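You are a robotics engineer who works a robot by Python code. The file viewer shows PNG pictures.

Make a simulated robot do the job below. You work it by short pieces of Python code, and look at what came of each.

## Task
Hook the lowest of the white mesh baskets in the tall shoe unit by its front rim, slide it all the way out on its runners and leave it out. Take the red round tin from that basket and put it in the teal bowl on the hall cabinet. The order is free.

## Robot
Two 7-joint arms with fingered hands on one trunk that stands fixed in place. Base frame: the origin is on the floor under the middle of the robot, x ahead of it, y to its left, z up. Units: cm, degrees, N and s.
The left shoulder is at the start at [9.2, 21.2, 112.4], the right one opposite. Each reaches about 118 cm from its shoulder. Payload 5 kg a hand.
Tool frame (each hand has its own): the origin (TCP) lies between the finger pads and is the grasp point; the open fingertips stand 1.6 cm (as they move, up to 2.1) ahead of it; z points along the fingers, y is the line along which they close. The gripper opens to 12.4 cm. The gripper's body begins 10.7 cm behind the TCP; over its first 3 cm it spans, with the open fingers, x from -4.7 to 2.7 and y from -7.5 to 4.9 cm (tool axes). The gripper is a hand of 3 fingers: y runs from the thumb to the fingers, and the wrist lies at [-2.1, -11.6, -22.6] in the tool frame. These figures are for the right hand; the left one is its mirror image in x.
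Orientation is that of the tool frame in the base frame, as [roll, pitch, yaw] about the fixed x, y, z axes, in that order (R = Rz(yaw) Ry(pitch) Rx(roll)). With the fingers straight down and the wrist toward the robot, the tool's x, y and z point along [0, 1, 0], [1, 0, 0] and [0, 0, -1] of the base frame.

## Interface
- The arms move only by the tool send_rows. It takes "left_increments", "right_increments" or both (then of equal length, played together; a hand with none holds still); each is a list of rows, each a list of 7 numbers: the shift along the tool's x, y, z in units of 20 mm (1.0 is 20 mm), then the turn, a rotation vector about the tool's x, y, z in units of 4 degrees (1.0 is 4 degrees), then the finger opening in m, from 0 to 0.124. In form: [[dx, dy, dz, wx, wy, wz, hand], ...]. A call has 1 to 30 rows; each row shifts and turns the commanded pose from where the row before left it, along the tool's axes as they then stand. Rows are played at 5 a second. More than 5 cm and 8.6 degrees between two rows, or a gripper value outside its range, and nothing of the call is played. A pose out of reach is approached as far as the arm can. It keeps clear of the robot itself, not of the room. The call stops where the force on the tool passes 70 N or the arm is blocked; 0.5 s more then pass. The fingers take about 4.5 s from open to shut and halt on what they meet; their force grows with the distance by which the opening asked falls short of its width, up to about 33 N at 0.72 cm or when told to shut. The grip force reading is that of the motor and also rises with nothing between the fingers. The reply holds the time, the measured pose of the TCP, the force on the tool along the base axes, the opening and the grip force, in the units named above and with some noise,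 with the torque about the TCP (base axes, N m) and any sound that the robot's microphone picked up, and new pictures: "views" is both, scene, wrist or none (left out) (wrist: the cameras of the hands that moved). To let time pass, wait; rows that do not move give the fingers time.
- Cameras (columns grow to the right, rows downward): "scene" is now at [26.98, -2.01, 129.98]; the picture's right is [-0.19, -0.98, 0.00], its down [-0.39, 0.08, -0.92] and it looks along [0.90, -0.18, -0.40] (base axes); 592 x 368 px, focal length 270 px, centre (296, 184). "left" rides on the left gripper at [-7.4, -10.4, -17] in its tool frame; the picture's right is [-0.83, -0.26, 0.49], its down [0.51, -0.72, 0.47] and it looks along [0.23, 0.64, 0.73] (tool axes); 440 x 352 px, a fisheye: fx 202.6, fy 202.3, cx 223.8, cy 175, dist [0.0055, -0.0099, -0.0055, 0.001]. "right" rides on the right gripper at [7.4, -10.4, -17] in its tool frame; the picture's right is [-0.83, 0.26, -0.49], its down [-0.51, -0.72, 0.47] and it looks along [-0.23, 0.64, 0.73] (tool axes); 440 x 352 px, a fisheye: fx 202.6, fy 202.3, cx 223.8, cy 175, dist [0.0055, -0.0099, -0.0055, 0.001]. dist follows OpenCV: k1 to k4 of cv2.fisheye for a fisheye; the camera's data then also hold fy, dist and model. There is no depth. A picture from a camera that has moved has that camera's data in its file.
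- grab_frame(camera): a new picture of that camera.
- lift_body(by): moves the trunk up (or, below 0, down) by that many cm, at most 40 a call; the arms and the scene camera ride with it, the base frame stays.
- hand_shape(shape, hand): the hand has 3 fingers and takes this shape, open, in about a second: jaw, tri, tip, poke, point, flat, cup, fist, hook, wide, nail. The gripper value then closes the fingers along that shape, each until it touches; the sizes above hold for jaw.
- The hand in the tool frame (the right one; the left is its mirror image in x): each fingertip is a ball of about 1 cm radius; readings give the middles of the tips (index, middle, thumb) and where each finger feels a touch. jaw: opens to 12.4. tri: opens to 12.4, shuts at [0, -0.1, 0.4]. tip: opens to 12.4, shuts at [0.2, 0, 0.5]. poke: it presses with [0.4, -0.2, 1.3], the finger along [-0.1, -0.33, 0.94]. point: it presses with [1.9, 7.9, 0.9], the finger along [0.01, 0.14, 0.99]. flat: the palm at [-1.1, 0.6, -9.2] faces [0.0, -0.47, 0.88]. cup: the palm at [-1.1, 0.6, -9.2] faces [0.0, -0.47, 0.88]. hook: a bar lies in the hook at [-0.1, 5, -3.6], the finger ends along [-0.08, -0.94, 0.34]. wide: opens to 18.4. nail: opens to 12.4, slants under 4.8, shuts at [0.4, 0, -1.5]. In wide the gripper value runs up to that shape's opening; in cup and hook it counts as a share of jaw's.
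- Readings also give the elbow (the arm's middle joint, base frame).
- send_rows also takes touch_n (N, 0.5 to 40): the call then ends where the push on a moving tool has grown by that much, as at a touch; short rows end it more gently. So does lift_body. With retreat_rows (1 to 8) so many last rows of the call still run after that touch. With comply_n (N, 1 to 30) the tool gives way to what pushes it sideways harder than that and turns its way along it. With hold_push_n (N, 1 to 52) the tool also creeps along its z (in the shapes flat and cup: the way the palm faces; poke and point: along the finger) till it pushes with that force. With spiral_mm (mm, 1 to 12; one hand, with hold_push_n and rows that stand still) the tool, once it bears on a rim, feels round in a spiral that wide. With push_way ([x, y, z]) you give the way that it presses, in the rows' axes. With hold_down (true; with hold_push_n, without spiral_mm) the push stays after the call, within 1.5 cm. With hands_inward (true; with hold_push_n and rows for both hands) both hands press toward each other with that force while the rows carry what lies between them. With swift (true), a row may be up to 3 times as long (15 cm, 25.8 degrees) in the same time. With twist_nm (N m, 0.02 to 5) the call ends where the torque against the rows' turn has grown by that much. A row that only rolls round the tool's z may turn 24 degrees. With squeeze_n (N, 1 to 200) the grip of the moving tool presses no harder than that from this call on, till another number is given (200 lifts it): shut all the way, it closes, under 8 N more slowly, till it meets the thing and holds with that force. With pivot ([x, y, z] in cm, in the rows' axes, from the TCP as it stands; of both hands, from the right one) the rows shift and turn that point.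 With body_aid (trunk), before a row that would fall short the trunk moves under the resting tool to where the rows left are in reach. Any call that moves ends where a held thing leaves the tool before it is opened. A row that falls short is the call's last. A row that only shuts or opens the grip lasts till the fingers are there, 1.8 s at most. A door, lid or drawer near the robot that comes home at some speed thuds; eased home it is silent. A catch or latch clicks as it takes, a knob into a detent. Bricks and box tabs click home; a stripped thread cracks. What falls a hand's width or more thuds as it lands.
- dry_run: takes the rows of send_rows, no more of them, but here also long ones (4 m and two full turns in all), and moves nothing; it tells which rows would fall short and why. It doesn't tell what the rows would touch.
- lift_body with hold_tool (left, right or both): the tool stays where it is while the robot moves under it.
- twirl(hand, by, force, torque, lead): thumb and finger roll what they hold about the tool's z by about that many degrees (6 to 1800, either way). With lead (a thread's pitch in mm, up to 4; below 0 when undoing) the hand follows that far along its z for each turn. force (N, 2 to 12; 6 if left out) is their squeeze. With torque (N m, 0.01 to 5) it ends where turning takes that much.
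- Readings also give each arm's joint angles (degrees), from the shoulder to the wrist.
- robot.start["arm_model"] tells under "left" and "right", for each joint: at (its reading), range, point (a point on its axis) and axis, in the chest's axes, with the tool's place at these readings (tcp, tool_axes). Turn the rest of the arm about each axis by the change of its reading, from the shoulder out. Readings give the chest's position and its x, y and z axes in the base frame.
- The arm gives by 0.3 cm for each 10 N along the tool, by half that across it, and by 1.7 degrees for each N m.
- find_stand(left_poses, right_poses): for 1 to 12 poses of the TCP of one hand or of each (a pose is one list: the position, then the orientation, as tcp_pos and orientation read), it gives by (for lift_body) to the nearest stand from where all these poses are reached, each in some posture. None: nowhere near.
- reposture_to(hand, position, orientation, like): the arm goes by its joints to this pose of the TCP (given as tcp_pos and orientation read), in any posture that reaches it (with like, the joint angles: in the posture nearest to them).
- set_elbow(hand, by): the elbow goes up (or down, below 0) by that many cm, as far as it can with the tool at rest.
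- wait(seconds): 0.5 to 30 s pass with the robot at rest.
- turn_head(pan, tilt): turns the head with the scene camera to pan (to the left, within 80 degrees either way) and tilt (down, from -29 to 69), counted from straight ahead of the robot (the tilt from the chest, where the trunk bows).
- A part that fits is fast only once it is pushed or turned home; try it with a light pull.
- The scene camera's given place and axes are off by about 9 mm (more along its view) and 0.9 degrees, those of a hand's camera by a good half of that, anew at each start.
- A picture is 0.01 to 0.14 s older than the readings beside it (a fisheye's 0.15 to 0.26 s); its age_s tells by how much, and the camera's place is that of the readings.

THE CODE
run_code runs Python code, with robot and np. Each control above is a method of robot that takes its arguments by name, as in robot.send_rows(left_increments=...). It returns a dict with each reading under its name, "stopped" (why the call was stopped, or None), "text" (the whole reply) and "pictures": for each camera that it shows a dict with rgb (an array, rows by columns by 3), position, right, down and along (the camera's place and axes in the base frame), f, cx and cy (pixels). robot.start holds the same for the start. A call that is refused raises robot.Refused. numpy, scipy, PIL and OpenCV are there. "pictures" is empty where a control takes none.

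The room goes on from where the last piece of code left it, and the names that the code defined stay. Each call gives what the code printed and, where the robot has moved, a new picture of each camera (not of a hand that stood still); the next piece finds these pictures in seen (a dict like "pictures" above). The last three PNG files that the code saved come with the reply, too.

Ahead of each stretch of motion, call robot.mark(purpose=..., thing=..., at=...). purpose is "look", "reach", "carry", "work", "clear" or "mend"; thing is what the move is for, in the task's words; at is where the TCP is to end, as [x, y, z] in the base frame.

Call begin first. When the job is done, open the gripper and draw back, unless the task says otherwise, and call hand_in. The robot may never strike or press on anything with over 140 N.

Request:
begin()

```text
The code runs in /workdir/runs/start0.
time: 0.0
left_tcp_pos: [84.27, 11.28, 133.33]
left_orientation: [180.0, -0.1, 90.0]
left_force: [0.1, 0.6, 0.0]
left_ft_torque: [0.02, 0.03, 0.0]
left_width: 12.38
left_gripper_force: 0.1
left_shape: jaw
left_fingertips: [[-0.96, 7.13, 0.38], [1.59, 7.07, 0.51], [0.06, -7.23, 0.18]]
left_joint angles: [133.1, 20.1, -43.2, 75.2, 52.0, -113.7, 35.7]
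left_elbow: [54.05, 34.88, 121.92]
right_tcp_pos: [63.27, -49.05, 134.96]
right_orientation: [180.0, 0.0, 90.0]
right_force: [-0.8, -0.3, 0.2]
right_ft_torque: [0.0, 0.01, 0.0]
right_width: 12.4
right_gripper_force: 0.1
right_shape: jaw
right_fingertips: [[0.88, 7.08, 0.41], [-1.57, 7.17, 0.49], [0.0, -7.16, 0.18]]
right_joint angles: [31.8, 120.2, 32.3, 92.5, 112.8, -78.5, 18.2]
right_elbow: [13.22, -61.68, 137.77]
trunk travel left (down, up): [-31.5, 24.9]
chest position: [7.48, -0.02, 113.57]
chest axes: [[0.8264, -0.0002, -0.5631], [0.0002, 1.0, 0.0], [0.5631, -0.0001, 0.8264]]
head pan, tilt: [-11.1, 23.5]
at 0 s; pictures: scene, right, left
```

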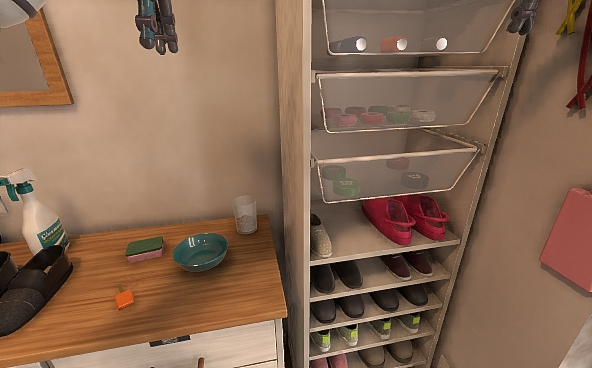

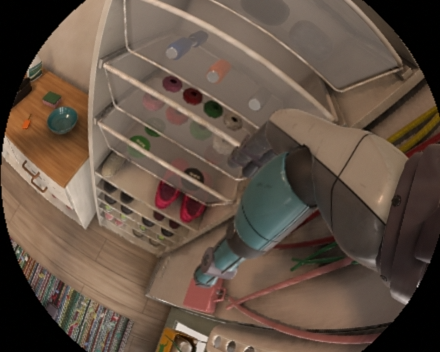

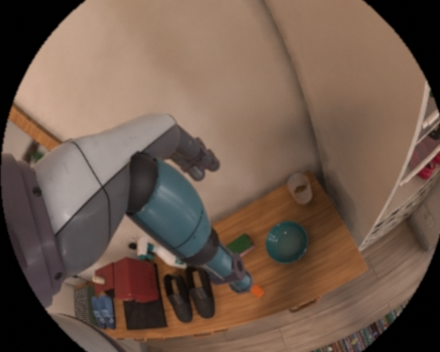

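```python
import numpy as np, cv2
from PIL import Image
print(robot.start.keys())
for k,v in robot.start['pictures'].items():
    print(k,{a:(b if a!='rgb' else b.shape) for a,b in v.items()})
print(robot.start['arm_model'])
P0=robot.start['pictures']
def save(p,name,s=3,crop=None):
    im=p['rgb']
    if crop: im=im[crop[1]:crop[3],crop[0]:crop[2]]
    Image.fromarray(cv2.resize(im,None,fx=s,fy=s,interpolation=cv2.INTER_CUBIC)).save(name)
save(P0['scene'],'s.png',3)
save(P0['right'],'r.png',3)
save(P0['left'],'l.png',3)
print([m for m in dir(robot) if not m.startswith('_')])
```

```text
dict_keys(['stopped', 'text', 'time', 'left_tcp_pos', 'left_orientation', 'left_force', 'left_ft_torque', 'left_width', 'left_gripper_force', 'left_shape', 'left_fingertips', 'left_joint angles', 'left_elbow', 'right_tcp_pos', 'right_orientation', 'right_force', 'right_ft_torque', 'right_width', 'right_gripper_force', 'right_shape', 'right_fingertips', 'right_joint angles', 'right_elbow', 'trunk travel left (down, up)', 'chest position', 'chest axes', 'head pan, tilt', 'pictures', 'arm_model'])
scene {'position': array([ 26.98,  -2.01, 129.98]), 'right': array([-0.1926, -0.9813,  0.    ]), 'down': array([-0.3905,  0.0766, -0.9174]), 'along': array([ 0.9002, -0.1767, -0.398 ]), 'f': 269.7, 'cx': 296.0, 'cy': 184.0, 'age_s': 0.091, 'rgb': (368, 592, 3)}
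right {'position': array([ 52.92, -41.66, 152.09]), 'right': array([ 0.2604, -0.8306,  0.4923]), 'down': array([-0.7221, -0.506 , -0.4717]), 'along': array([ 0.6409, -0.2327, -0.7315]), 'f': 202.6, 'cx': 223.8, 'cy': 175.0, 'fy': 202.3, 'dist': array([ 0.0055, -0.0099, -0.0055,  0.001 ]), 'model': 'fisheye', 'age_s': 0.225, 'rgb': (352, 440, 3)}
left {'position': array([ 74.05,   3.92, 150.4 ]), 'right': array([-0.2612, -0.8305, -0.4919]), 'down': array([-0.7224,  0.5062, -0.4711]), 'along': array([ 0.6403,  0.2322, -0.7322]), 'f': 202.6, 'cx': 223.8, 'cy': 175.0, 'fy': 202.3, 'dist': array([ 0.0055, -0.0099, -0.0055,  0.001 ]), 'model': 'fisheye', 'age_s': 0.207, 'rgb': (352, 440, 3)}
{'left': {'at': [133.12, 20.06, -43.15, 75.25, 51.97, -113.72, 35.7], 'range': [[-66.0, 170.0], [-23.0, 147.0], [-147.0, 147.0], [2.0, 144.0], [-164.0, 164.0], [-115.0, 115.0], [-172.0, 172.0]], 'point': [[2.0, 12.79, 0.0], [2.0, 21.17, 0.0], [11.84, 26.09, 9.21], [33.63, 35.27, 33.2], [34.3, 29.51, 46.58], [30.03, 13.47, 71.61], [35.24, 13.47, 69.84]], 'axis': [[0.0, -1.0, 0.0], [-0.6835, 0.0, 0.73], [-0.6857, -0.343, -0.642], [0.6501, -0.6853, -0.3282], [0.142, 0.5339, -0.8335], [-0.1875, -0.8123, -0.5523], [-0.947, 0.0001, 0.3214]], 'slides': [False, False, False, False, False, False, False], 'tcp': [52.3, 11.33, 59.48], 'tool_axes': [[0.0, 1.0, -0.0003], [0.8265, 0.0002, 0.5629], [0.5629, -0.0002, -0.8265]]}, 'right': {'at': [31.76, 120.19, 32.28, 92.54, 112.77, -78.51, 18.24], 'range': [[-66.0, 170.0], [-23.0, 147.0], [-147.0, 147.0], [2.0, 144.0], [-164.0, 164.0], [-115.0, 115.0], [-172.0, 172.0]], 'point': [[2.0, -12.8, 0.0], [2.0, -21.17, 0.0], [-1.8, -33.58, 6.14], [-8.96, -61.56, 23.46], [-2.95, -60.29, 36.68], [11.68, -51.08, 61.24], [16.89, -51.08, 59.48]], 'axis': [[0.0, -1.0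, 0.0], [-0.8502, 0.0, -0.5264], [-0.2647, -0.8644, 0.4275], [-0.8387, 0.4252, 0.3402], [0.4871, 0.3065, 0.8178], [0.1002, -0.9498, 0.2963], [0.9472, -0.0001, -0.3206]], 'slides': [False, False, False, False, False, False, False], 'tcp': [33.95, -48.95, 49.14], 'tool_axes': [[0.0002, 1.0, 0.0002], [0.8261, -0.0003, 0.5636], [0.5636, 0.0001, -0.8261]]}}
['Refused', 'start']
at 0 s; pictures: s.png, r.png, l.png
```

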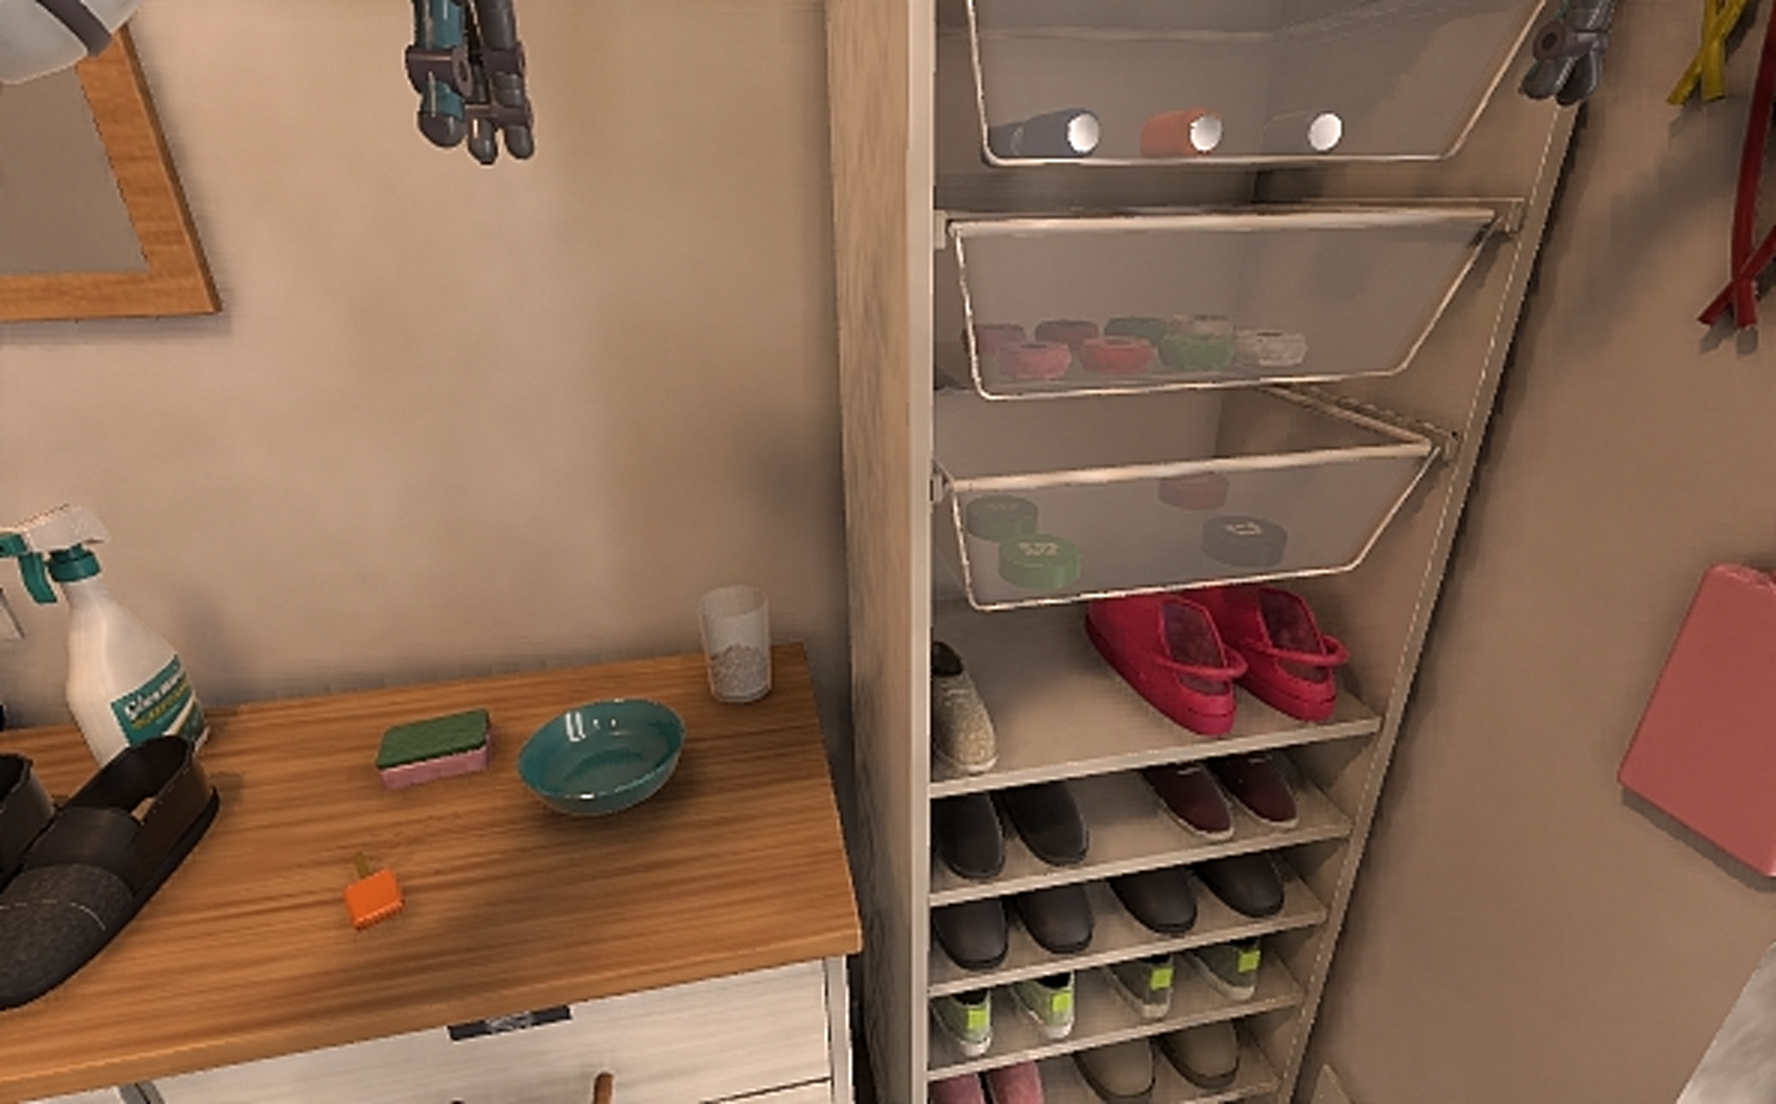

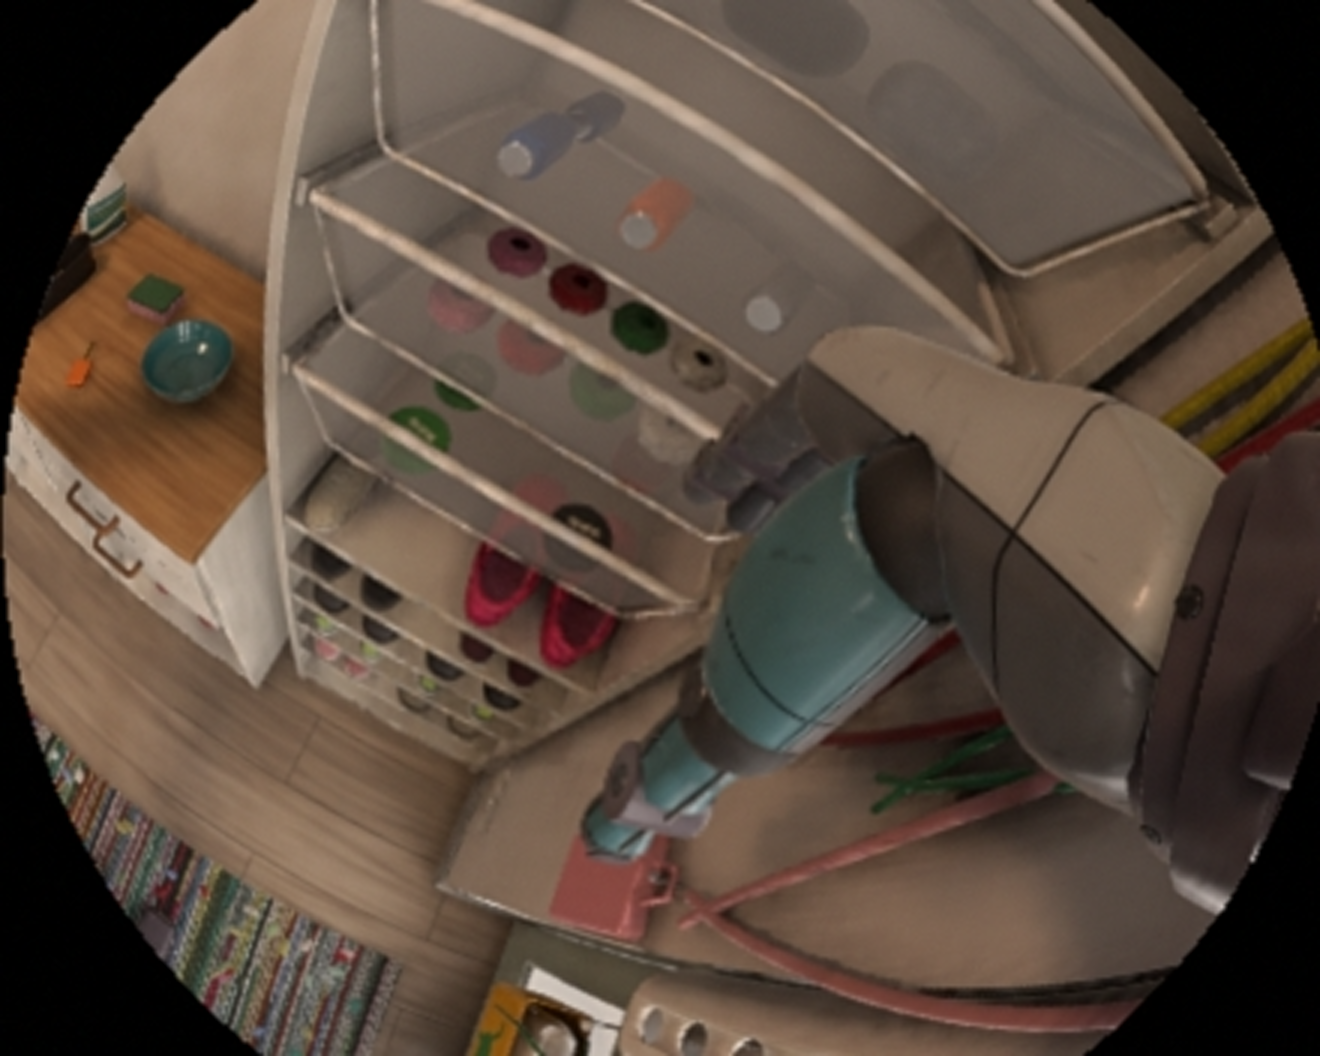

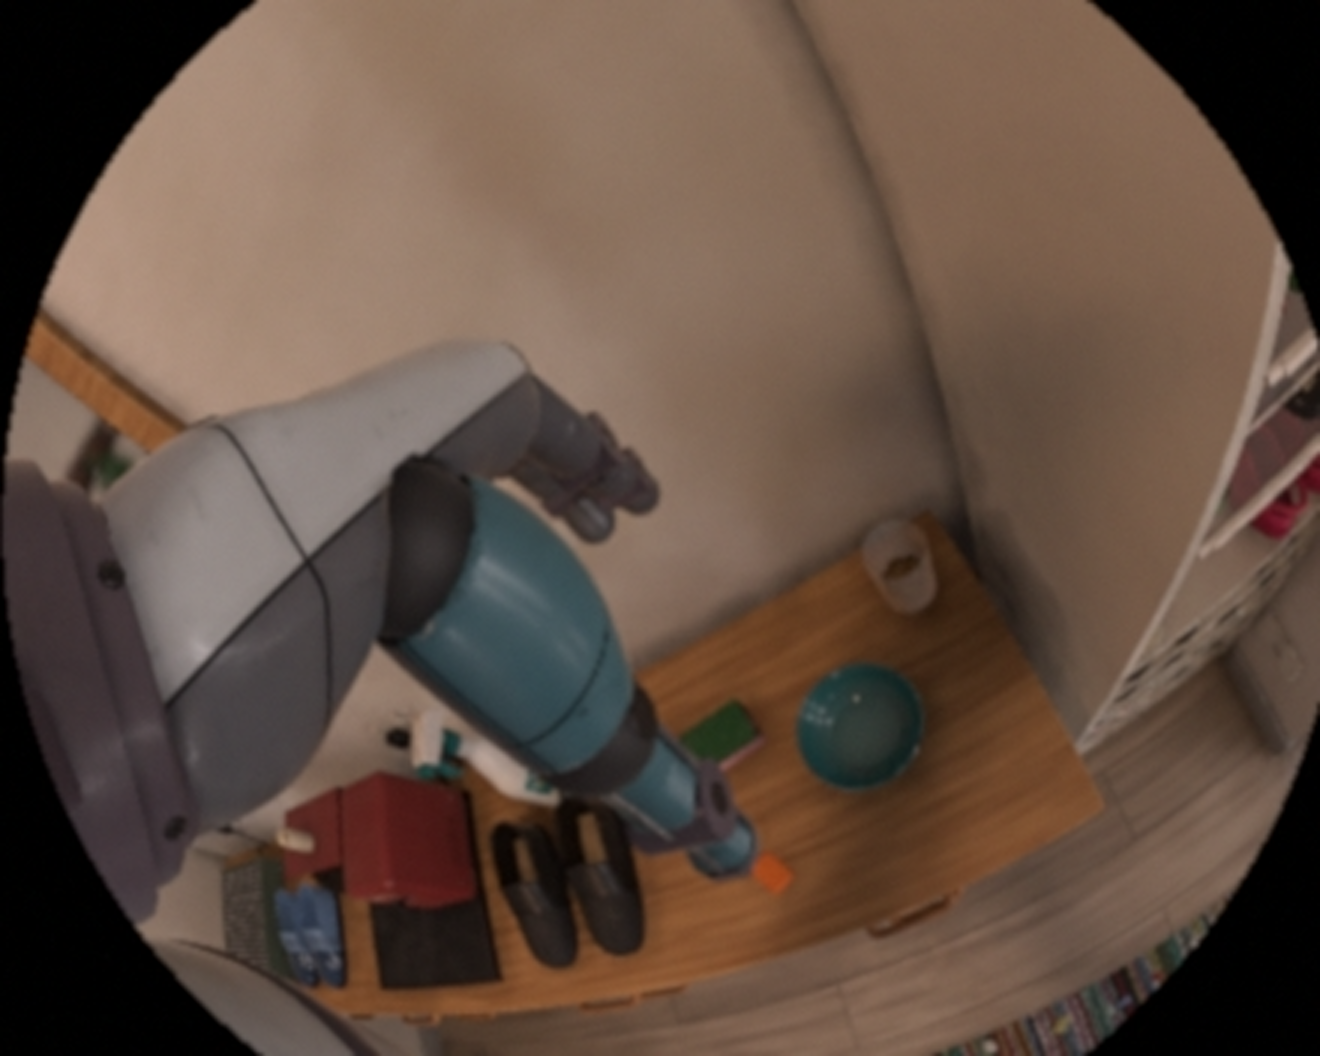

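```python
from scipy.spatial.transform import Rotation as Rot
np.set_printoptions(precision=2,suppress=True,linewidth=160)
def ray(p,u,v):
    if p.get('model')=='fisheye':
        x=(u-p['cx'])/p['f']; y=(v-p['cy'])/p['fy']
        td=np.hypot(x,y); th=td; k=p['dist']
        for _ in range(30):
            th=td/(1+k[0]*th**2+k[1]*th**4+k[2]*th**6+k[3]*th**8)
        s=np.sin(th)/max(td,1e-9)
        d=np.array([x*s,y*s,np.cos(th)])
    else:
        d=np.array([(u-p['cx'])/p['f'],(v-p['cy'])/p['f'],1.])
    d=d[0]*p['right']+d[1]*p['down']+d[2]*p['along']
    return np.array(p['position'],float),d/np.linalg.norm(d)
def proj(p,X):
    d=np.array(X,float)-p['position']
    x,y,z=d@p['right'],d@p['down'],d@p['along']
    if p.get('model')=='fisheye':
        r=np.hypot(x,y); th=np.arctan2(r,z); k=p['dist']
        td=th*(1+k[0]*th**2+k[1]*th**4+k[2]*th**6+k[3]*th**8)
        return np.array([p['cx']+p['f']*td*x/r,p['cy']+p['fy']*td*y/r]).T
    return np.array([p['cx']+p['f']*x/z,p['cy']+p['f']*y/z]).T
def tri(obs,s=3):
    A=np.zeros((3,3));b=np.zeros(3);R=[]
    for p,u,v in obs:
        o,d=ray(p,u/s,v/s);M=np.eye(3)-np.outer(d,d);A+=M;b+=M@o;R.append((o,M))
    X=np.linalg.solve(A,b)
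    return X,[round(float(np.linalg.norm(M@(X-o))),2) for o,M in R]
def onplane(p,u,v,ax,val,s=3):
    o,d=ray(p,u/s,v/s); return o+d*(val-o[ax])/d[ax]
S,R_,L=P0['scene'],P0['right'],P0['left']
for n,o in dict(
 rimL=[(S,950,487),(R_,297,368)], rimR=[(S,1432,447),(R_,693,605)],
 rim2L=[(S,953,230),(R_,317,198)], b2L=[(S,980,395),(R_,345,318)], b2R=[(S,1405,370),(R_,712,540)],
 b1L=[(S,975,605),(R_,330,445)], b1R=[(S,1355,568),(R_,622,613)],
 b3L=[(S,988,160),(R_,385,150)],
 bowl=[(S,602,750),(R_,187,358),(L,860,724)],
 cabFR=[(S,860,935),(R_,195,563),(L,1103,805)], cabBR=[(S,803,645),(L,930,513)],
 green=[(S,1040,548),(R_,420,430)], black=[(S,1243,528),(R_,585,522)],
 shelfR=[(S,1380,722),(R_,592,690)],shelfL=[(S,932,790),(R_,288,518)],
 orange=[(S,373,895),(R_,79,372),(L,772,873)],
 pinkcorner=[(S,1620,780),(R_,552,915)],
 ).items(): print(n,*tri(o))
save(S,'s.png',7,(300,90,520,230))
```

```text
rimL [ 83.07 -17.97 109.95] [0.23, 0.23]
rimR [ 82.18 -58.98 111.2 ] [0.06, 0.06]
rim2L [ 83.17 -17.78 127.81] [0.5, 0.5]
b2L [ 85.46 -20.86 116.22] [0.36, 0.36]
b2R [ 84.3  -56.4  117.28] [0.01, 0.01]
b1L [ 85.27 -21.14  98.5 ] [0.26, 0.26]
b1R [ 85.02 -56.79  99.22] [0.23, 0.23]
b3L [ 85.7  -20.81 132.11] [0.54, 0.54]
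bowl [93.26 12.35 82.6 ] [0.08, 0.13, 0.15]
cabFR [71.69 -8.5  78.05] [0.29, 0.41, 0.61]
cabBR [114.3   -8.07  79.69] [0.42, 0.42]
green [ 90.97 -28.73 100.89] [0.01, 0.01]
black [ 91.07 -48.89 101.47] [0.31, 0.31]
shelfR [ 82.25 -61.17  83.72] [0.38, 0.38]
shelfL [ 82.77 -16.99  81.85] [0.04, 0.04]
orange [81.83 28.95 79.56] [0.2, 0.28, 0.46]
pinkcorner [ 57.01 -59.33  95.76] [3.36, 3.36]
at 0 s; pictures: s.png
```

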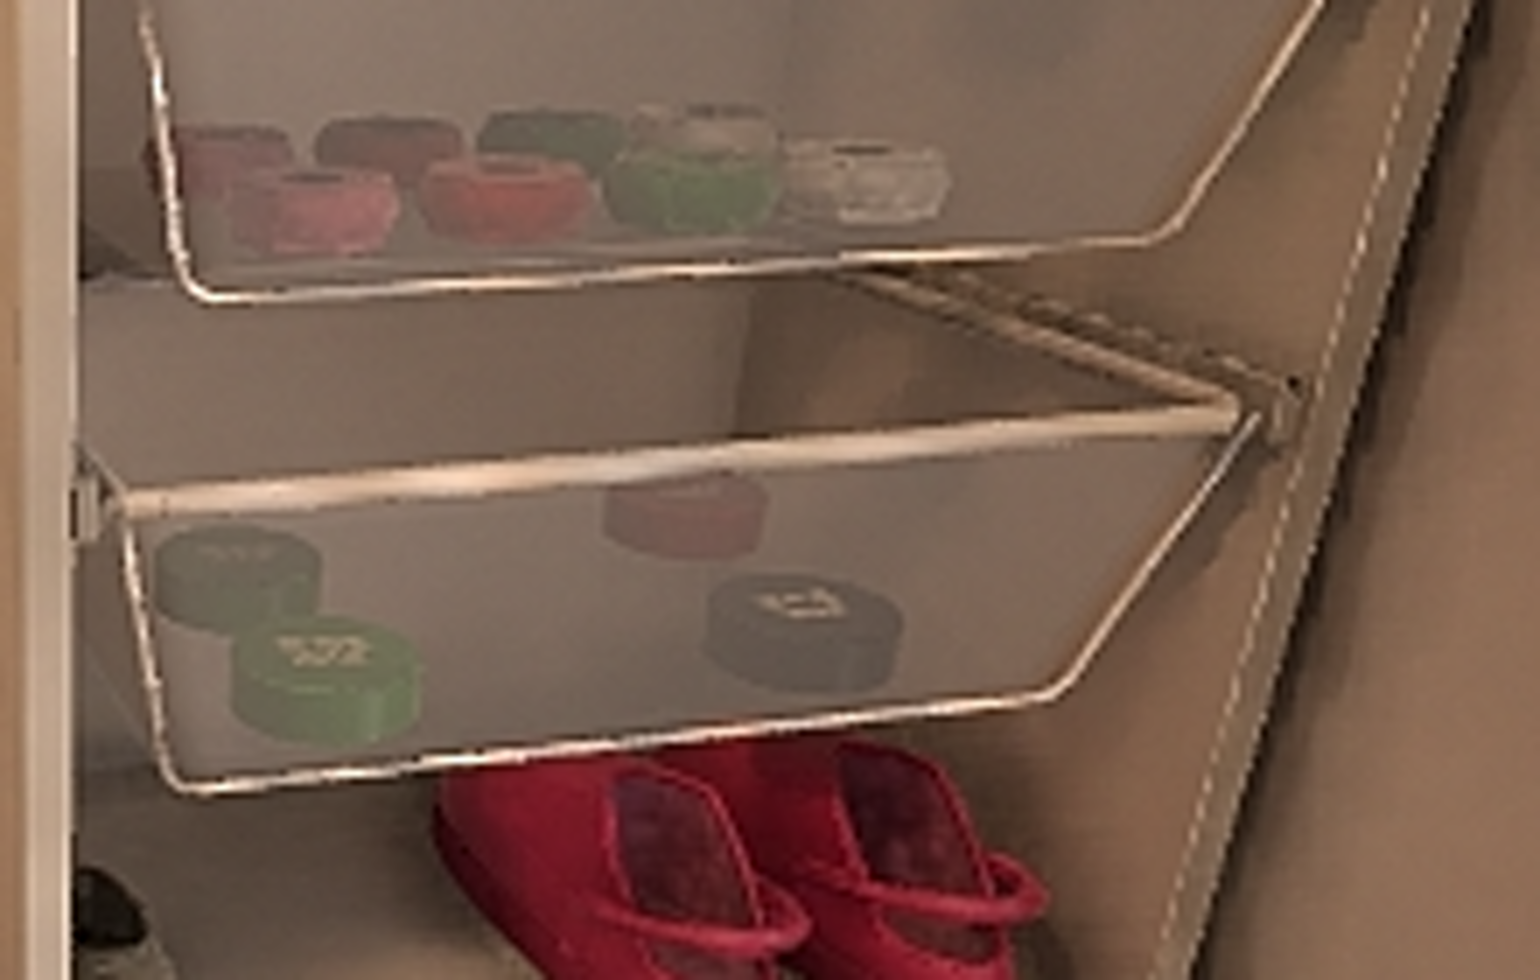

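```python
print('red',onplane(S,1193,492,2,100.3), onplane(S,1159,492,2,100.3),onplane(S,1229,490,2,100.3))
print('black',onplane(S,1202,541,2,100.3),onplane(S,1287,541,2,100.3))
print('door bottom', onplane(R_,440,885,2,3),onplane(R_,475,770,2,3), onplane(R_,300,675,2,0))
print('belt tip',tri([(S,1703,320),(R_,683,897)]),tri([(S,1745,328),(R_,686,923)]),tri([(S,1703,320),(R_,686,923)]),tri([(S,1745,328),(R_,683,897)]))
print('pink',tri([(S,1620,780),(R_,572,840)]),tri([(S,1772,875),(R_,552,915)]))
AM=robot.start['arm_model']
def fk(hand,q,chestp,chestA):
    m=AM[hand]; pts=np.array(m['point'],float); ax=np.array(m['axis'],float); tcp=np.array(m['tcp'],float); T=np.array(m['tool_axes'],float)
    for i in range(7):
        Rm=Rot.from_rotvec(ax[i]/np.linalg.norm(ax[i])*np.radians(q[i]-m['at'][i])).as_matrix()
        p=pts[i].copy()
        pts[i+1:]=(pts[i+1:]-p)@Rm.T+p; ax[i+1:]=ax[i+1:]@Rm.T; tcp=Rm@(tcp-p)+p; T=T@Rm.T
    A=np.array(chestA)
    return pts@A+chestp,tcp@A+chestp,(T@A).T
st=robot.start
for h in('left','right'):
    print(fk(h,st[h+'_joint angles'],np.array(st['chest position']),st['chest axes']))
```

```text
red [104.03 -51.69 100.3 ] [104.75 -47.98 100.3 ] [103.87 -56.   100.3 ]
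black [ 90.94 -45.01 100.3 ] [ 89.38 -52.95 100.3 ]
door bottom [ 53.39 -66.2    3.  ] [ 83.4  -63.34   3.  ] [ 83.31 -14.68   0.  ]
belt tip (array([ 59.18, -54.8 , 125.  ]), [3.53, 3.53]) (array([ 57.88, -55.55, 124.84]), [3.39, 3.39]) (array([ 58.34, -54.57, 125.4 ]), [4.16, 4.16]) (array([ 58.71, -55.74, 124.48]), [2.74, 2.74])
pink (array([ 62.6 , -62.21,  92.06]), [0.06, 0.06]) (array([ 54.18, -63.21,  91.43]), [0.35, 0.35])
(array([[  9.14,  12.77, 112.44],
       [  9.14,  21.15, 112.44],
       [ 22.45,  26.08, 114.51],
       [ 53.97,  35.27, 122.05],
       [ 62.08,  29.52, 132.72],
       [ 72.69,  13.48, 155.79],
       [ 75.99,  13.48, 151.39]]), array([ 84.24,  11.35, 133.21]), array([[-0.,  1., -0.],
       [ 1.,  0., -0.],
       [-0., -0., -1.]]))
(array([[  9.13, -12.82, 112.44],
       [  9.13, -21.19, 112.44],
       [  9.44, -33.6 , 119.66],
       [ 13.26, -61.58, 138.01],
       [ 25.66, -60.31, 145.57],
       [ 51.57, -51.12, 157.66],
       [ 54.89, -51.12, 153.28]]), array([ 63.19, -48.98, 135.14]), array([[ 0.,  1.,  0.],
       [ 1., -0.,  0.],
       [ 0.,  0., -1.]]))
at 0 s; pictures: none, as the robot has not moved
```

```python
robot.mark(purpose='look',thing='lowest white mesh basket',at=st['right_tcp_pos'])
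r=robot.turn_head(pan=-38,tilt=16)
S1=r['pictures']['scene']
robot.mark(purpose='reach',thing='front rim of the lowest white mesh basket',at=[83,-38,108])
r=robot.hand_shape(shape='hook',hand='right')
print(r['text'])
g=robot.grab_frame(camera='scene');S2=g['pictures']['scene']
g=robot.grab_frame(camera='right');R2=g['pictures']['right']
save(S2,'s.png',3);save(R2,'r.png',3)
```

```text
time: 2.9
left_tcp_pos: [84.26, 11.29, 133.34]
left_orientation: [180.0, -0.1, 90.0]
left_force: [0.1, 0.3, -0.7]
left_ft_torque: [0.01, 0.01, 0.01]
left_width: 12.38
left_gripper_force: 0.0
left_shape: jaw
left_fingertips: [[-0.96, 7.13, 0.38], [1.59, 7.07, 0.51], [0.06, -7.23, 0.18]]
left_joint angles: [133.1, 20.1, -43.1, 75.2, 52.0, -113.7, 35.7]
left_elbow: [54.05, 34.88, 121.92]
right_tcp_pos: [63.27, -49.04, 134.97]
right_orientation: [180.0, 0.0, 90.0]
right_force: [0.0, 0.6, -0.3]
right_ft_torque: [0.03, 0.03, 0.01]
right_width: 3.98
right_gripper_force: 0.0
right_shape: hook
right_fingertips: [[1.13, 4.5, -1.79], [-1.46, 5.05, -0.97], [6.19, 5.99, -5.14]]
right_joint angles: [31.8, 120.2, 32.3, 92.5, 112.8, -78.5, 18.2]
right_elbow: [13.22, -61.68, 137.77]
trunk travel left (down, up): [-31.5, 24.9]
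chest position: [7.47, -0.02, 113.57]
chest axes: [[0.8264, 0.0, -0.563], [0.0, 1.0, 0.0], [0.563, 0.0, 0.8264]]
head pan, tilt: [-38.1, 16.0]
at 3 s; pictures: scene, right, s.png, r.png
```

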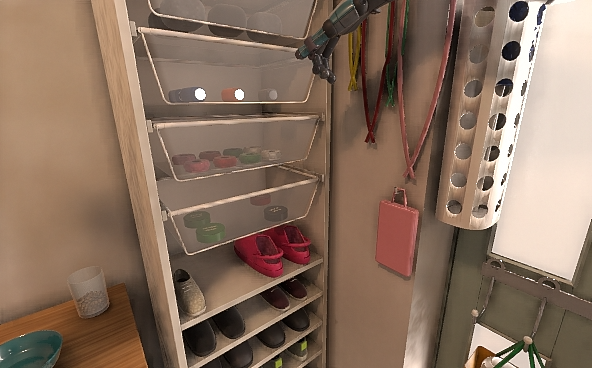

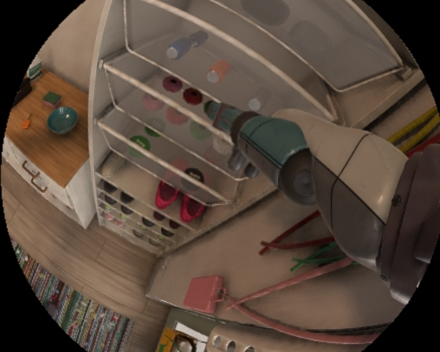

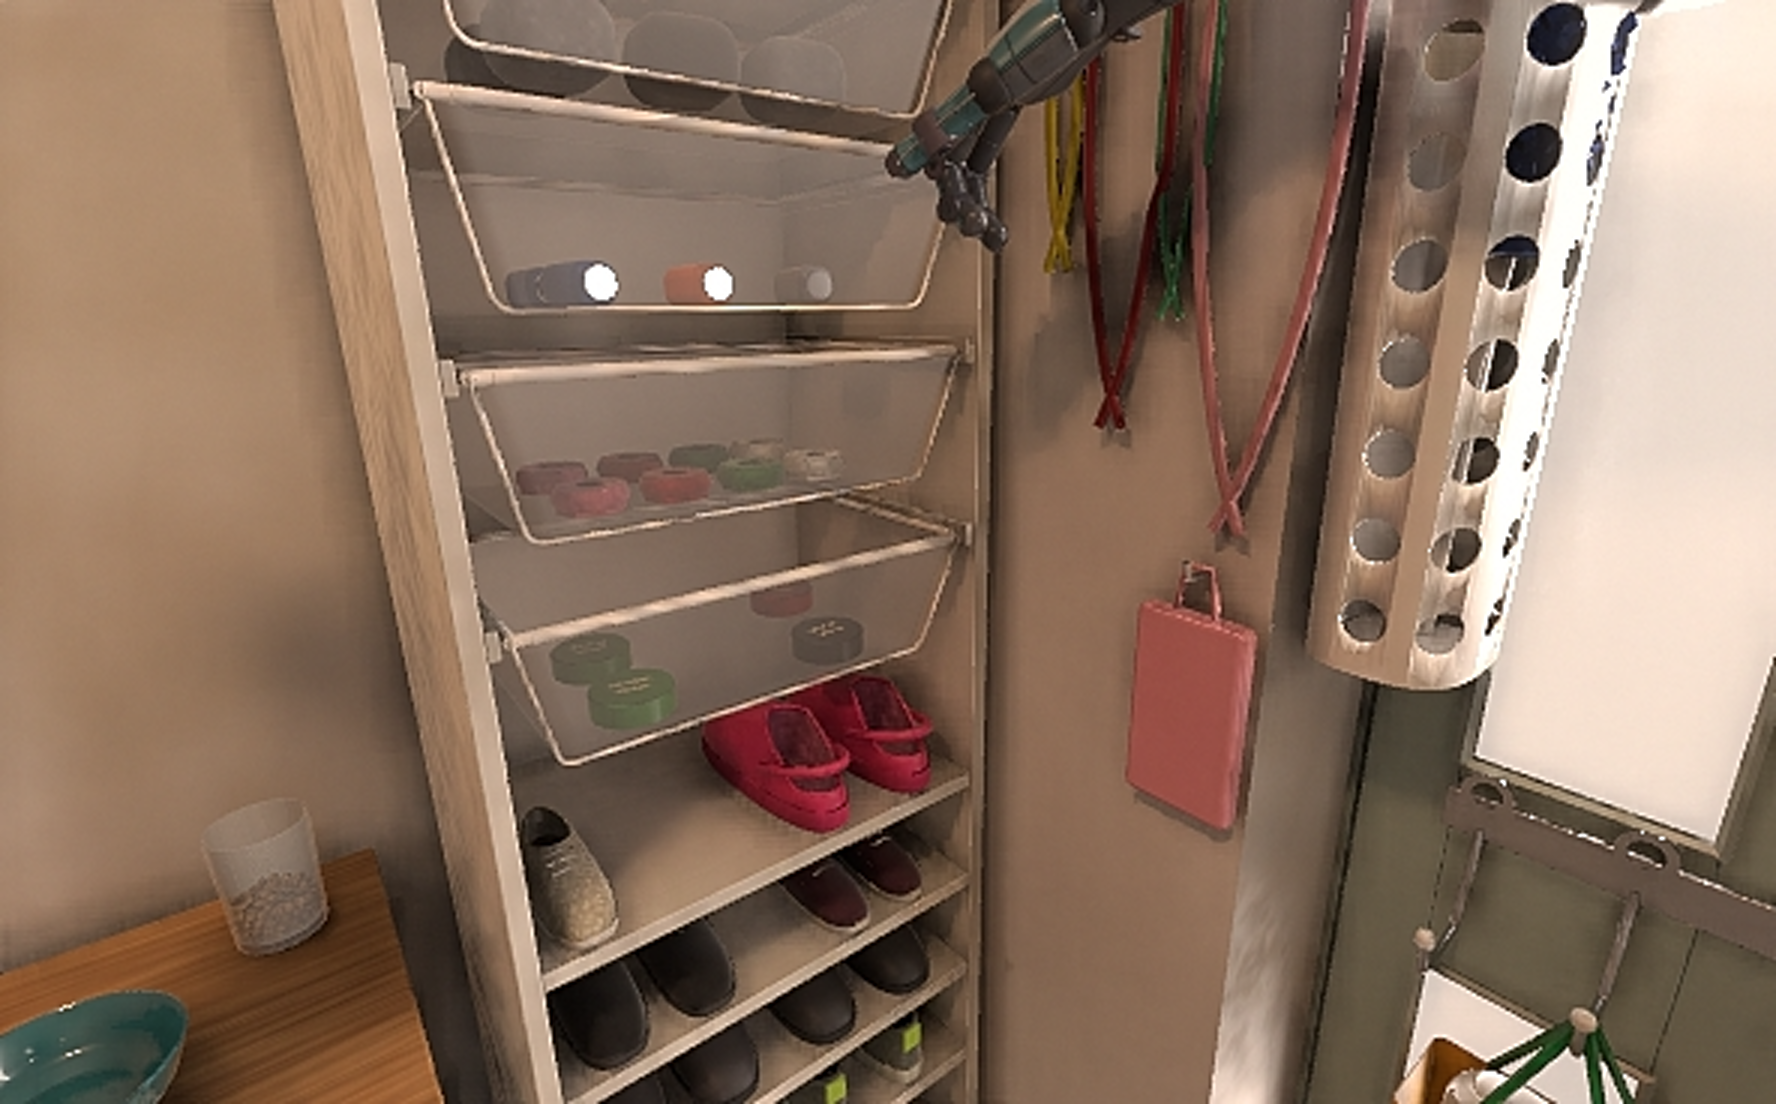

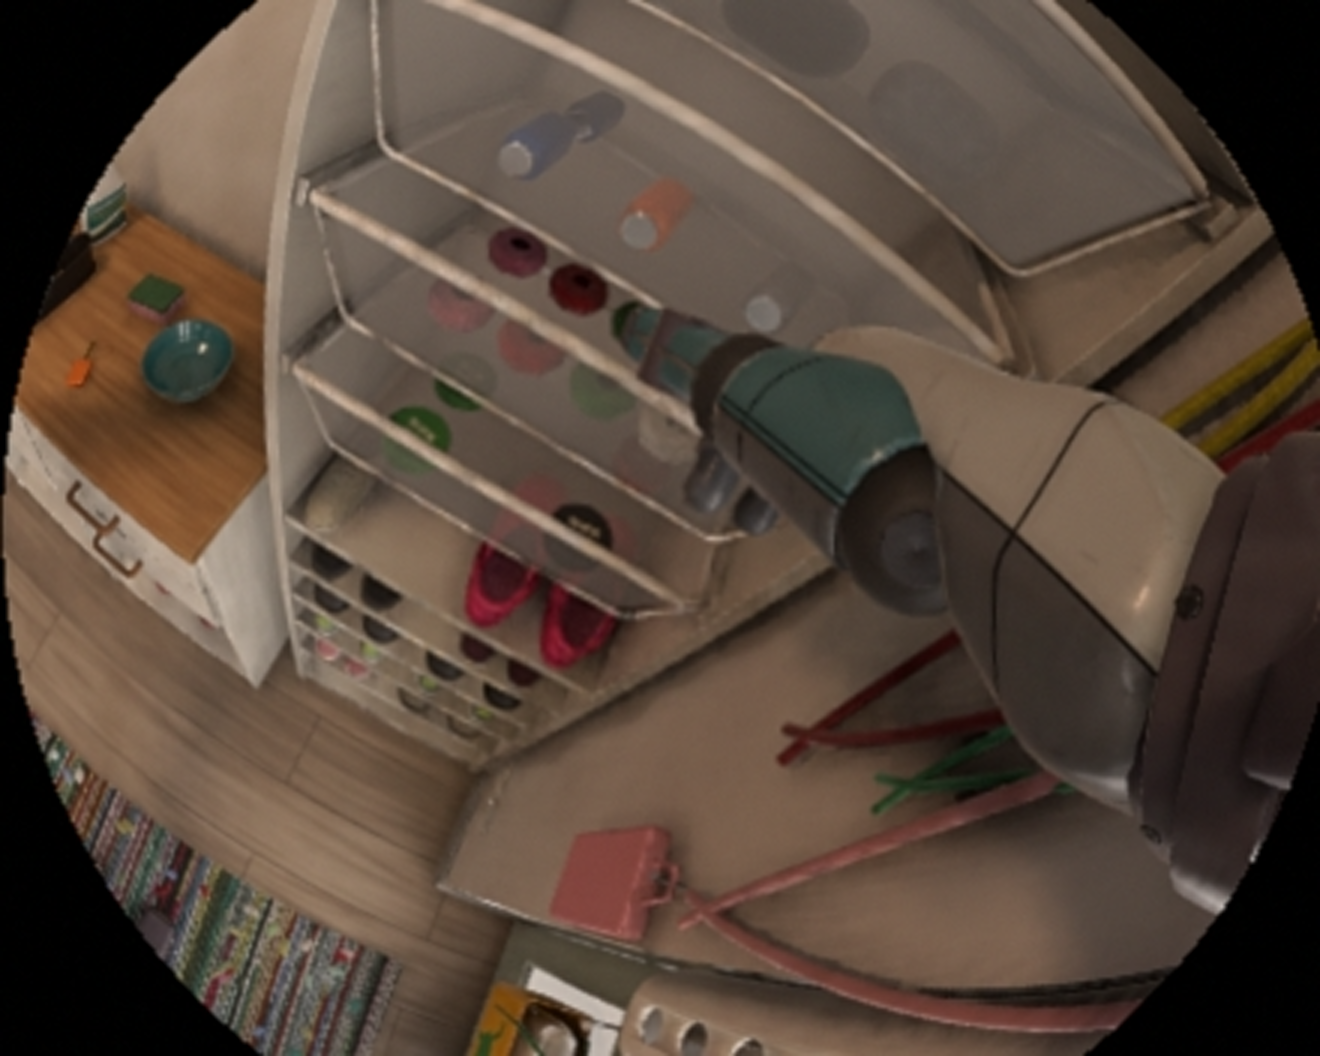

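```python
for n,o in dict(h1=[(S2,1360,622),(R2,652,1025)],h2=[(S2,1372,540),(R2,693,1040)],h3=[(S2,1388,452),(R2,750,1052)],
  red=[(S2,1110,398),(R2,808,738)],pinkb=[(S2,1228,505),(R2,702,908)],
  rimL=[(S2,508,643),(R2,297,368)],rimR=[(S2,955,538),(R2,693,605)],b2L=[(S2,533,541),(R2,345,318)],b2R=[(S2,913,478),(R2,712,540)]).items(): print(n,*tri(o))
R0=np.array([[0,1,0],[1,0,0],[0,0,-1.]]).T
def Rt(th=0,yaw=0,side=0):
    # th: pitch of fingers forward; yaw about base z; side: lean about tool y
    return Rot.from_euler('z',yaw,degrees=True).as_matrix()@Rot.from_euler('y',-th,degrees=True).as_matrix()@R0@Rot.from_euler('y',side,degrees=True).as_matrix()
def eul(R): return list(Rot.from_matrix(R).as_euler('xyz',degrees=True))
def pose(r,h='right'): return np.array(r[h+'_tcp_pos']),Rot.from_euler('xyz',r[h+'_orientation'],degrees=True).as_matrix()
def row(a,b,g):
    d=a[1].T@(np.array(b[0])-a[0])/2; w=np.degrees(Rot.from_matrix(a[1].T@b[1]).as_rotvec())/4
    return [*map(float,d),*map(float,w),float(g)]
def rows_of(ps,g):
    gs=np.broadcast_to(g,len(ps)-1)
    return [row(ps[i],ps[i+1],gs[i]) for i in range(len(ps)-1)]
cur=pose(r)
print(Rt(75))
ps=[cur]+[(np.array([x,-38.5,z]),Rt(th)) for x,z,th in[(76,110,75),(85,105,75),(75,105,70),(65,105,70),(60,105,70),(55,105,70),(50,105,70)]]
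d=robot.dry_run(right_increments=rows_of(ps,0.124));print(d)
for th in (70,55,45):
  print(th,robot.find_stand(right_poses=[[85,-38.5,105]+eul(Rt(75)),[53,-38.5,105]+eul(Rt(th)),[76,-52,100]+eul(Rt(0,-10)),[93,12,81]+eul(Rt(0,20))]))
```

```text
h1 [ 47.45 -66.64 110.3 ] [0.47, 0.47]
h2 [ 47.55 -66.36 116.39] [0.55, 0.55]
h3 [ 47.8  -66.5  122.39] [0.82, 0.82]
red [ 67.58 -62.99 125.08] [0.24, 0.24]
pinkb [ 56.69 -63.32 117.78] [0.53, 0.53]
rimL [ 83.08 -18.05 109.59] [0.06, 0.06]
rimR [ 82.32 -59.45 110.56] [0.31, 0.31]
b2L [ 85.3  -21.1  115.99] [0.02, 0.02]
b2R [ 85.13 -56.73 116.42] [0.04, 0.04]
[[ 0.    0.26  0.97]
 [ 1.    0.    0.  ]
 [ 0.    0.97 -0.26]]
{'stopped': None, 'text': 'right hand would fall short: row 5, 6, 7 (row 5: joint 4 at its end (1 is at the shoulder); short by 2.1 cm and 0.0 degrees; the last pose is in reach with the trunk moved by 15.0 cm; with body_aid the robot looks for a place from which the rows are in reach)\nright fingertips at the last pose, as now bent (base frame): [[49.8, -37.2, 109.9], [50.9, -39.9, 110.2], [47.2, -32.2, 112.5]]', 'right hand would fall short': 'row 5, 6, 7 (row 5: joint 4 at its end (1 is at the shoulder); short by 2.1 cm and 0.0 degrees; the last pose is in reach with the trunk moved by 15.0 cm; with body_aid the robot looks for a place from which the rows are in reach)', 'right fingertips at the last pose, as now bent (base frame)': [[49.8, -37.2, 109.9], [50.9, -39.9, 110.2], [47.2, -32.2, 112.5]], 'pictures': {}}
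70 {'stopped': None, 'text': 'by: None', 'by': None, 'pictures': {}}
55 {'stopped': None, 'text': 'by: None', 'by': None, 'pictures': {}}
45 {'stopped': None, 'text': 'by: None', 'by': None, 'pictures': {}}
at 3 s; pictures: scene
```

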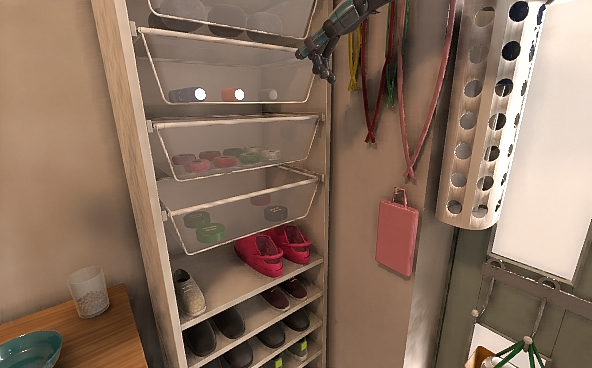

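```python
T=dict(hook=[85,-38.5,105]+eul(Rt(75)),out70=[53,-38.5,105]+eul(Rt(70)),out50=[53,-38.5,105]+eul(Rt(50)),out35=[53,-38.5,105]+eul(Rt(35)),tin=[76,-52,100]+eul(Rt(0,-10)),bowl=[93,12,81]+eul(Rt(0,20)),bowl10=[93,12,81]+eul(Rt(10,20)))
for k,v in T.items(): print('R',k,robot.find_stand(right_poses=[v])['by'])
T=dict(hook=[85,-36,105]+eul(Rt(75)),hooky=[85,-36,105]+eul(Rt(75,-18)),out70=[53,-36,105]+eul(Rt(70,-18)),out50=[53,-36,105]+eul(Rt(50,-18)),tin=[76,-52,100]+eul(Rt(0,-50)),tin2=[76,-52,100]+eul(Rt(8,-50)),bowl=[93,12,81]+eul(Rt(0,0)))
for k,v in T.items(): print('L',k,robot.find_stand(left_poses=[v])['by'])
print(robot.find_stand(left_poses=list(T.values()))['by'])
for th in (70,60,50,40):
    ps=[cur]+[(np.array([x,-38.5,z]),Rt(t)) for x,z,t in[(76,110,75),(85,105,75),(75,105,(70+th)/2),(65,105,th),(60,105,th),(57,105,th),(54,105,th),(51,105,th),(48,105,th)]]
    print(th,robot.dry_run(right_increments=rows_of(ps,0.124))['text'])
```

```text
R hook 0.0
R out70 20.0
R out50 20.0
R out35 -20.0
R tin 0.0
R bowl -10.0
R bowl10 -10.0
L hook -10.0
L hooky 0.0
L out70 0.0
L out50 0.0
L tin None
L tin2 0.0
L bowl 0.0
None
70 right hand would fall short: row 5, 6, 7, 8, 9 (row 5: joint 4 at its end (1 is at the shoulder); short by 2.1 cm and 0.0 degrees; the last pose is in reach with the trunk moved by 15.0 cm; with body_aid the robot looks for a place from which the rows are in reach)
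right fingertips at the last pose, as now bent (base frame): [[47.8, -37.2, 109.9], [48.9, -39.9, 110.2], [45.2, -32.2, 112.4]]
60 right hand would fall short: row 5, 6, 7, 8, 9 (row 5: joint 4 at its end (1 is at the shoulder); short by 3.3 cm and 0.0 degrees; the last pose is in reach with the trunk moved by 20.0 cm; with body_aid the robot looks for a place from which the rows are in reach)
right fingertips at the last pose, as now bent (base frame): [[48.7, -37.2, 109.9], [49.8, -39.9, 109.9], [46.6, -32.2, 112.8]]
50 right hand would fall short: row 5, 6, 7, 8, 9 (row 5: joint 4 at its end (1 is at the shoulder); short by 3.3 cm and 0.0 degrees; no clear posture reaches the last pose from here; with body_aid the robot looks for a place from which the rows are in reach)
right fingertips at the last pose, as now bent (base frame): [[49.5, -37.2, 109.7], [50.6, -39.9, 109.6], [47.9, -32.2, 112.9]]
40 right hand would fall short: row 5, 6, 7, 8, 9 (row 5: joint 4 at its end (1 is at the shoulder); short by 2.1 cm and 0.0 degrees; the last pose is in reach with the trunk moved by -25.0 cm; with body_aid the robot looks for a place from which the rows are in reach)
right fingertips at the last pose, as now bent (base frame): [[50.3, -37.2, 109.3], [51.3, -39.9, 109.0], [49.3, -32.2, 112.8]]
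at 3 s; pictures: scene
```

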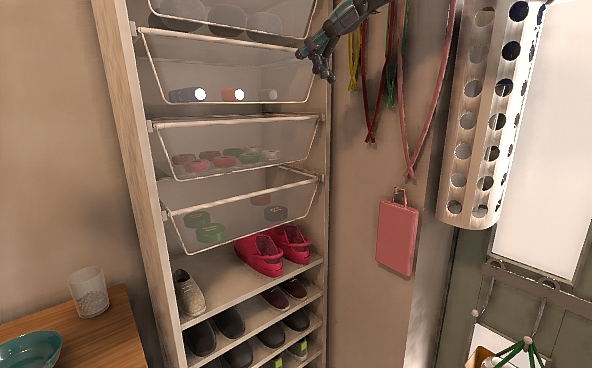

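```python
from scipy.optimize import least_squares
CP=np.array(r['chest position']);CA=np.array(r['chest axes'])
def ik(h,p,R,q0,cp=None,ca=None,w=0.003):
    cp=CP if cp is None else cp; ca=CA if ca is None else ca
    rg=np.array(AM[h]['range']); q0=np.clip(q0,rg[:,0]+.1,rg[:,1]-.1)
    def f(q):
        pts,t,T=fk(h,q,cp,ca)
        return np.r_[t-p,np.degrees(Rot.from_matrix(T.T@R).as_rotvec())*.5,(q-q0)*w]
    s=least_squares(f,q0,bounds=(rg[:,0],rg[:,1]),max_nfev=60)
    return s.x,np.linalg.norm(s.fun[:6]),fk(h,s.x,cp,ca)[0]
def interp(a,b,n):
    rv=Rot.from_matrix(a[1].T@b[1]).as_rotvec()
    return [(np.array(a[0])+(np.array(b[0])-a[0])*t,a[1]@Rot.from_rotvec(rv*t).as_matrix()) for t in np.arange(1,n+1)/n]
def follow(h,ps,q,n=4,**k):
    for a,b in zip(ps[:-1],ps[1:]):
        for p,R in interp(a,b,n): q,e,pts=ik(h,p,R,q,**k)
        print(b[0],'q',q.round(0),'e %.1f'%e,'el',pts[3].round(0),'wr',pts[5].round(0))
    return q
A=lambda *a:np.array(a,float)
ps=[cur,(A(76,-38.5,110),Rt(75)),(A(85,-38.5,105),Rt(75)),(A(65,-38.5,105),Rt(70)),(A(70,-45,120),Rt(20)),(A(76,-52,100),Rt(0,-10)),(A(70,-45,118),Rt(0,-10)),(A(70,0,118),Rt(0,20)),(A(93,12,100),Rt(0,20)),(A(93,12,81),Rt(0,20))]
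follow('right',ps,np.array(r['right_joint angles']))
print(robot.dry_run(right_increments=rows_of(ps,0.124))['text'])
ps=[pose(r,'left'),(A(65,-10,125),Rt(0,-30)),(A(72,-48,118),Rt(8,-50)),(A(76,-52,100),Rt(8,-50))]
follow('left',ps,np.array(r['left_joint angles']))
```

```text
[ 76.  -38.5 110. ] q [ 43.  42.   7. 128.  -4. -28.  45.] e 0.0 el [ 18. -53.  78.] wr [ 51. -41. 105.]
[ 85.  -38.5 105. ] q [ 51.  36.   0. 114.  -8. -20.  43.] e 0.0 el [ 24. -49.  76.] wr [ 60. -41. 100.]
[ 65.  -38.5 105. ] q [ 22.  42.  20. 141.  -0. -30.  46.] e 0.0 el [  5. -54.  78.] wr [ 40. -41. 102.]
[ 70. -45. 120.] q [ 27. 104.  31. 115.  80. -57.  39.] e 0.0 el [ 14. -67. 125.] wr [ 51. -47. 137.]
[ 76. -52. 100.] q [  4. 113.  26. 101.  85. -50.  41.] e 0.0 el [ 22. -64. 129.] wr [ 64. -52. 123.]
[ 70. -45. 118.] q [ 19. 117.  31. 106.  95. -67.  42.] e 0.0 el [ 18. -63. 134.] wr [ 58. -45. 141.]
[ 70.   0. 118.] q [ -7. 147.  66. 108. 100. -59.  54.] e 0.0 el [ 38. -45. 143.] wr [ 60.  -6. 141.]
[ 93.  12. 100.] q [-50. 147.  90.  95.  65. -52.  51.] e 12.2 el [ 51. -44. 116.] wr [ 75.  -7. 119.]
[93. 12. 81.] q [-65. 147.  90.  94.  50. -46.  55.] e 12.5 el [ 51. -44. 106.] wr [ 75.  -7. 101.]
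right hand would fall short: row 8, 9 (row 8: joint 2 at its end (1 is at the shoulder); short by 27.0 cm and 0.0 degrees; another posture of the arm reaches the last pose; with body_aid the robot looks for a place from which the rows are in reach)
right fingertips at the last pose, as now bent (base frame): [[96.9, 14.8, 82.9], [98.3, 12.4, 82.0], [96.6, 20.0, 86.2]]
[ 65. -10. 125.] q [ 125.   11.  -43.  103.   66. -114.   45.] e 0.0 el [ 57.  28. 115.] wr [ 56.  -2. 148.]
[ 72. -48. 118.] q [127. -21. -54.  60.  54. -80.  24.] e 0.0 el [ 53.   1. 117.] wr [ 64. -35. 139.]
[ 76. -52. 100.] q [116. -23. -63.  55.  49. -67.  22.] e 0.0 el [ 52.  -0. 108.] wr [ 68. -39. 121.]
at 3 s; pictures: scene
```

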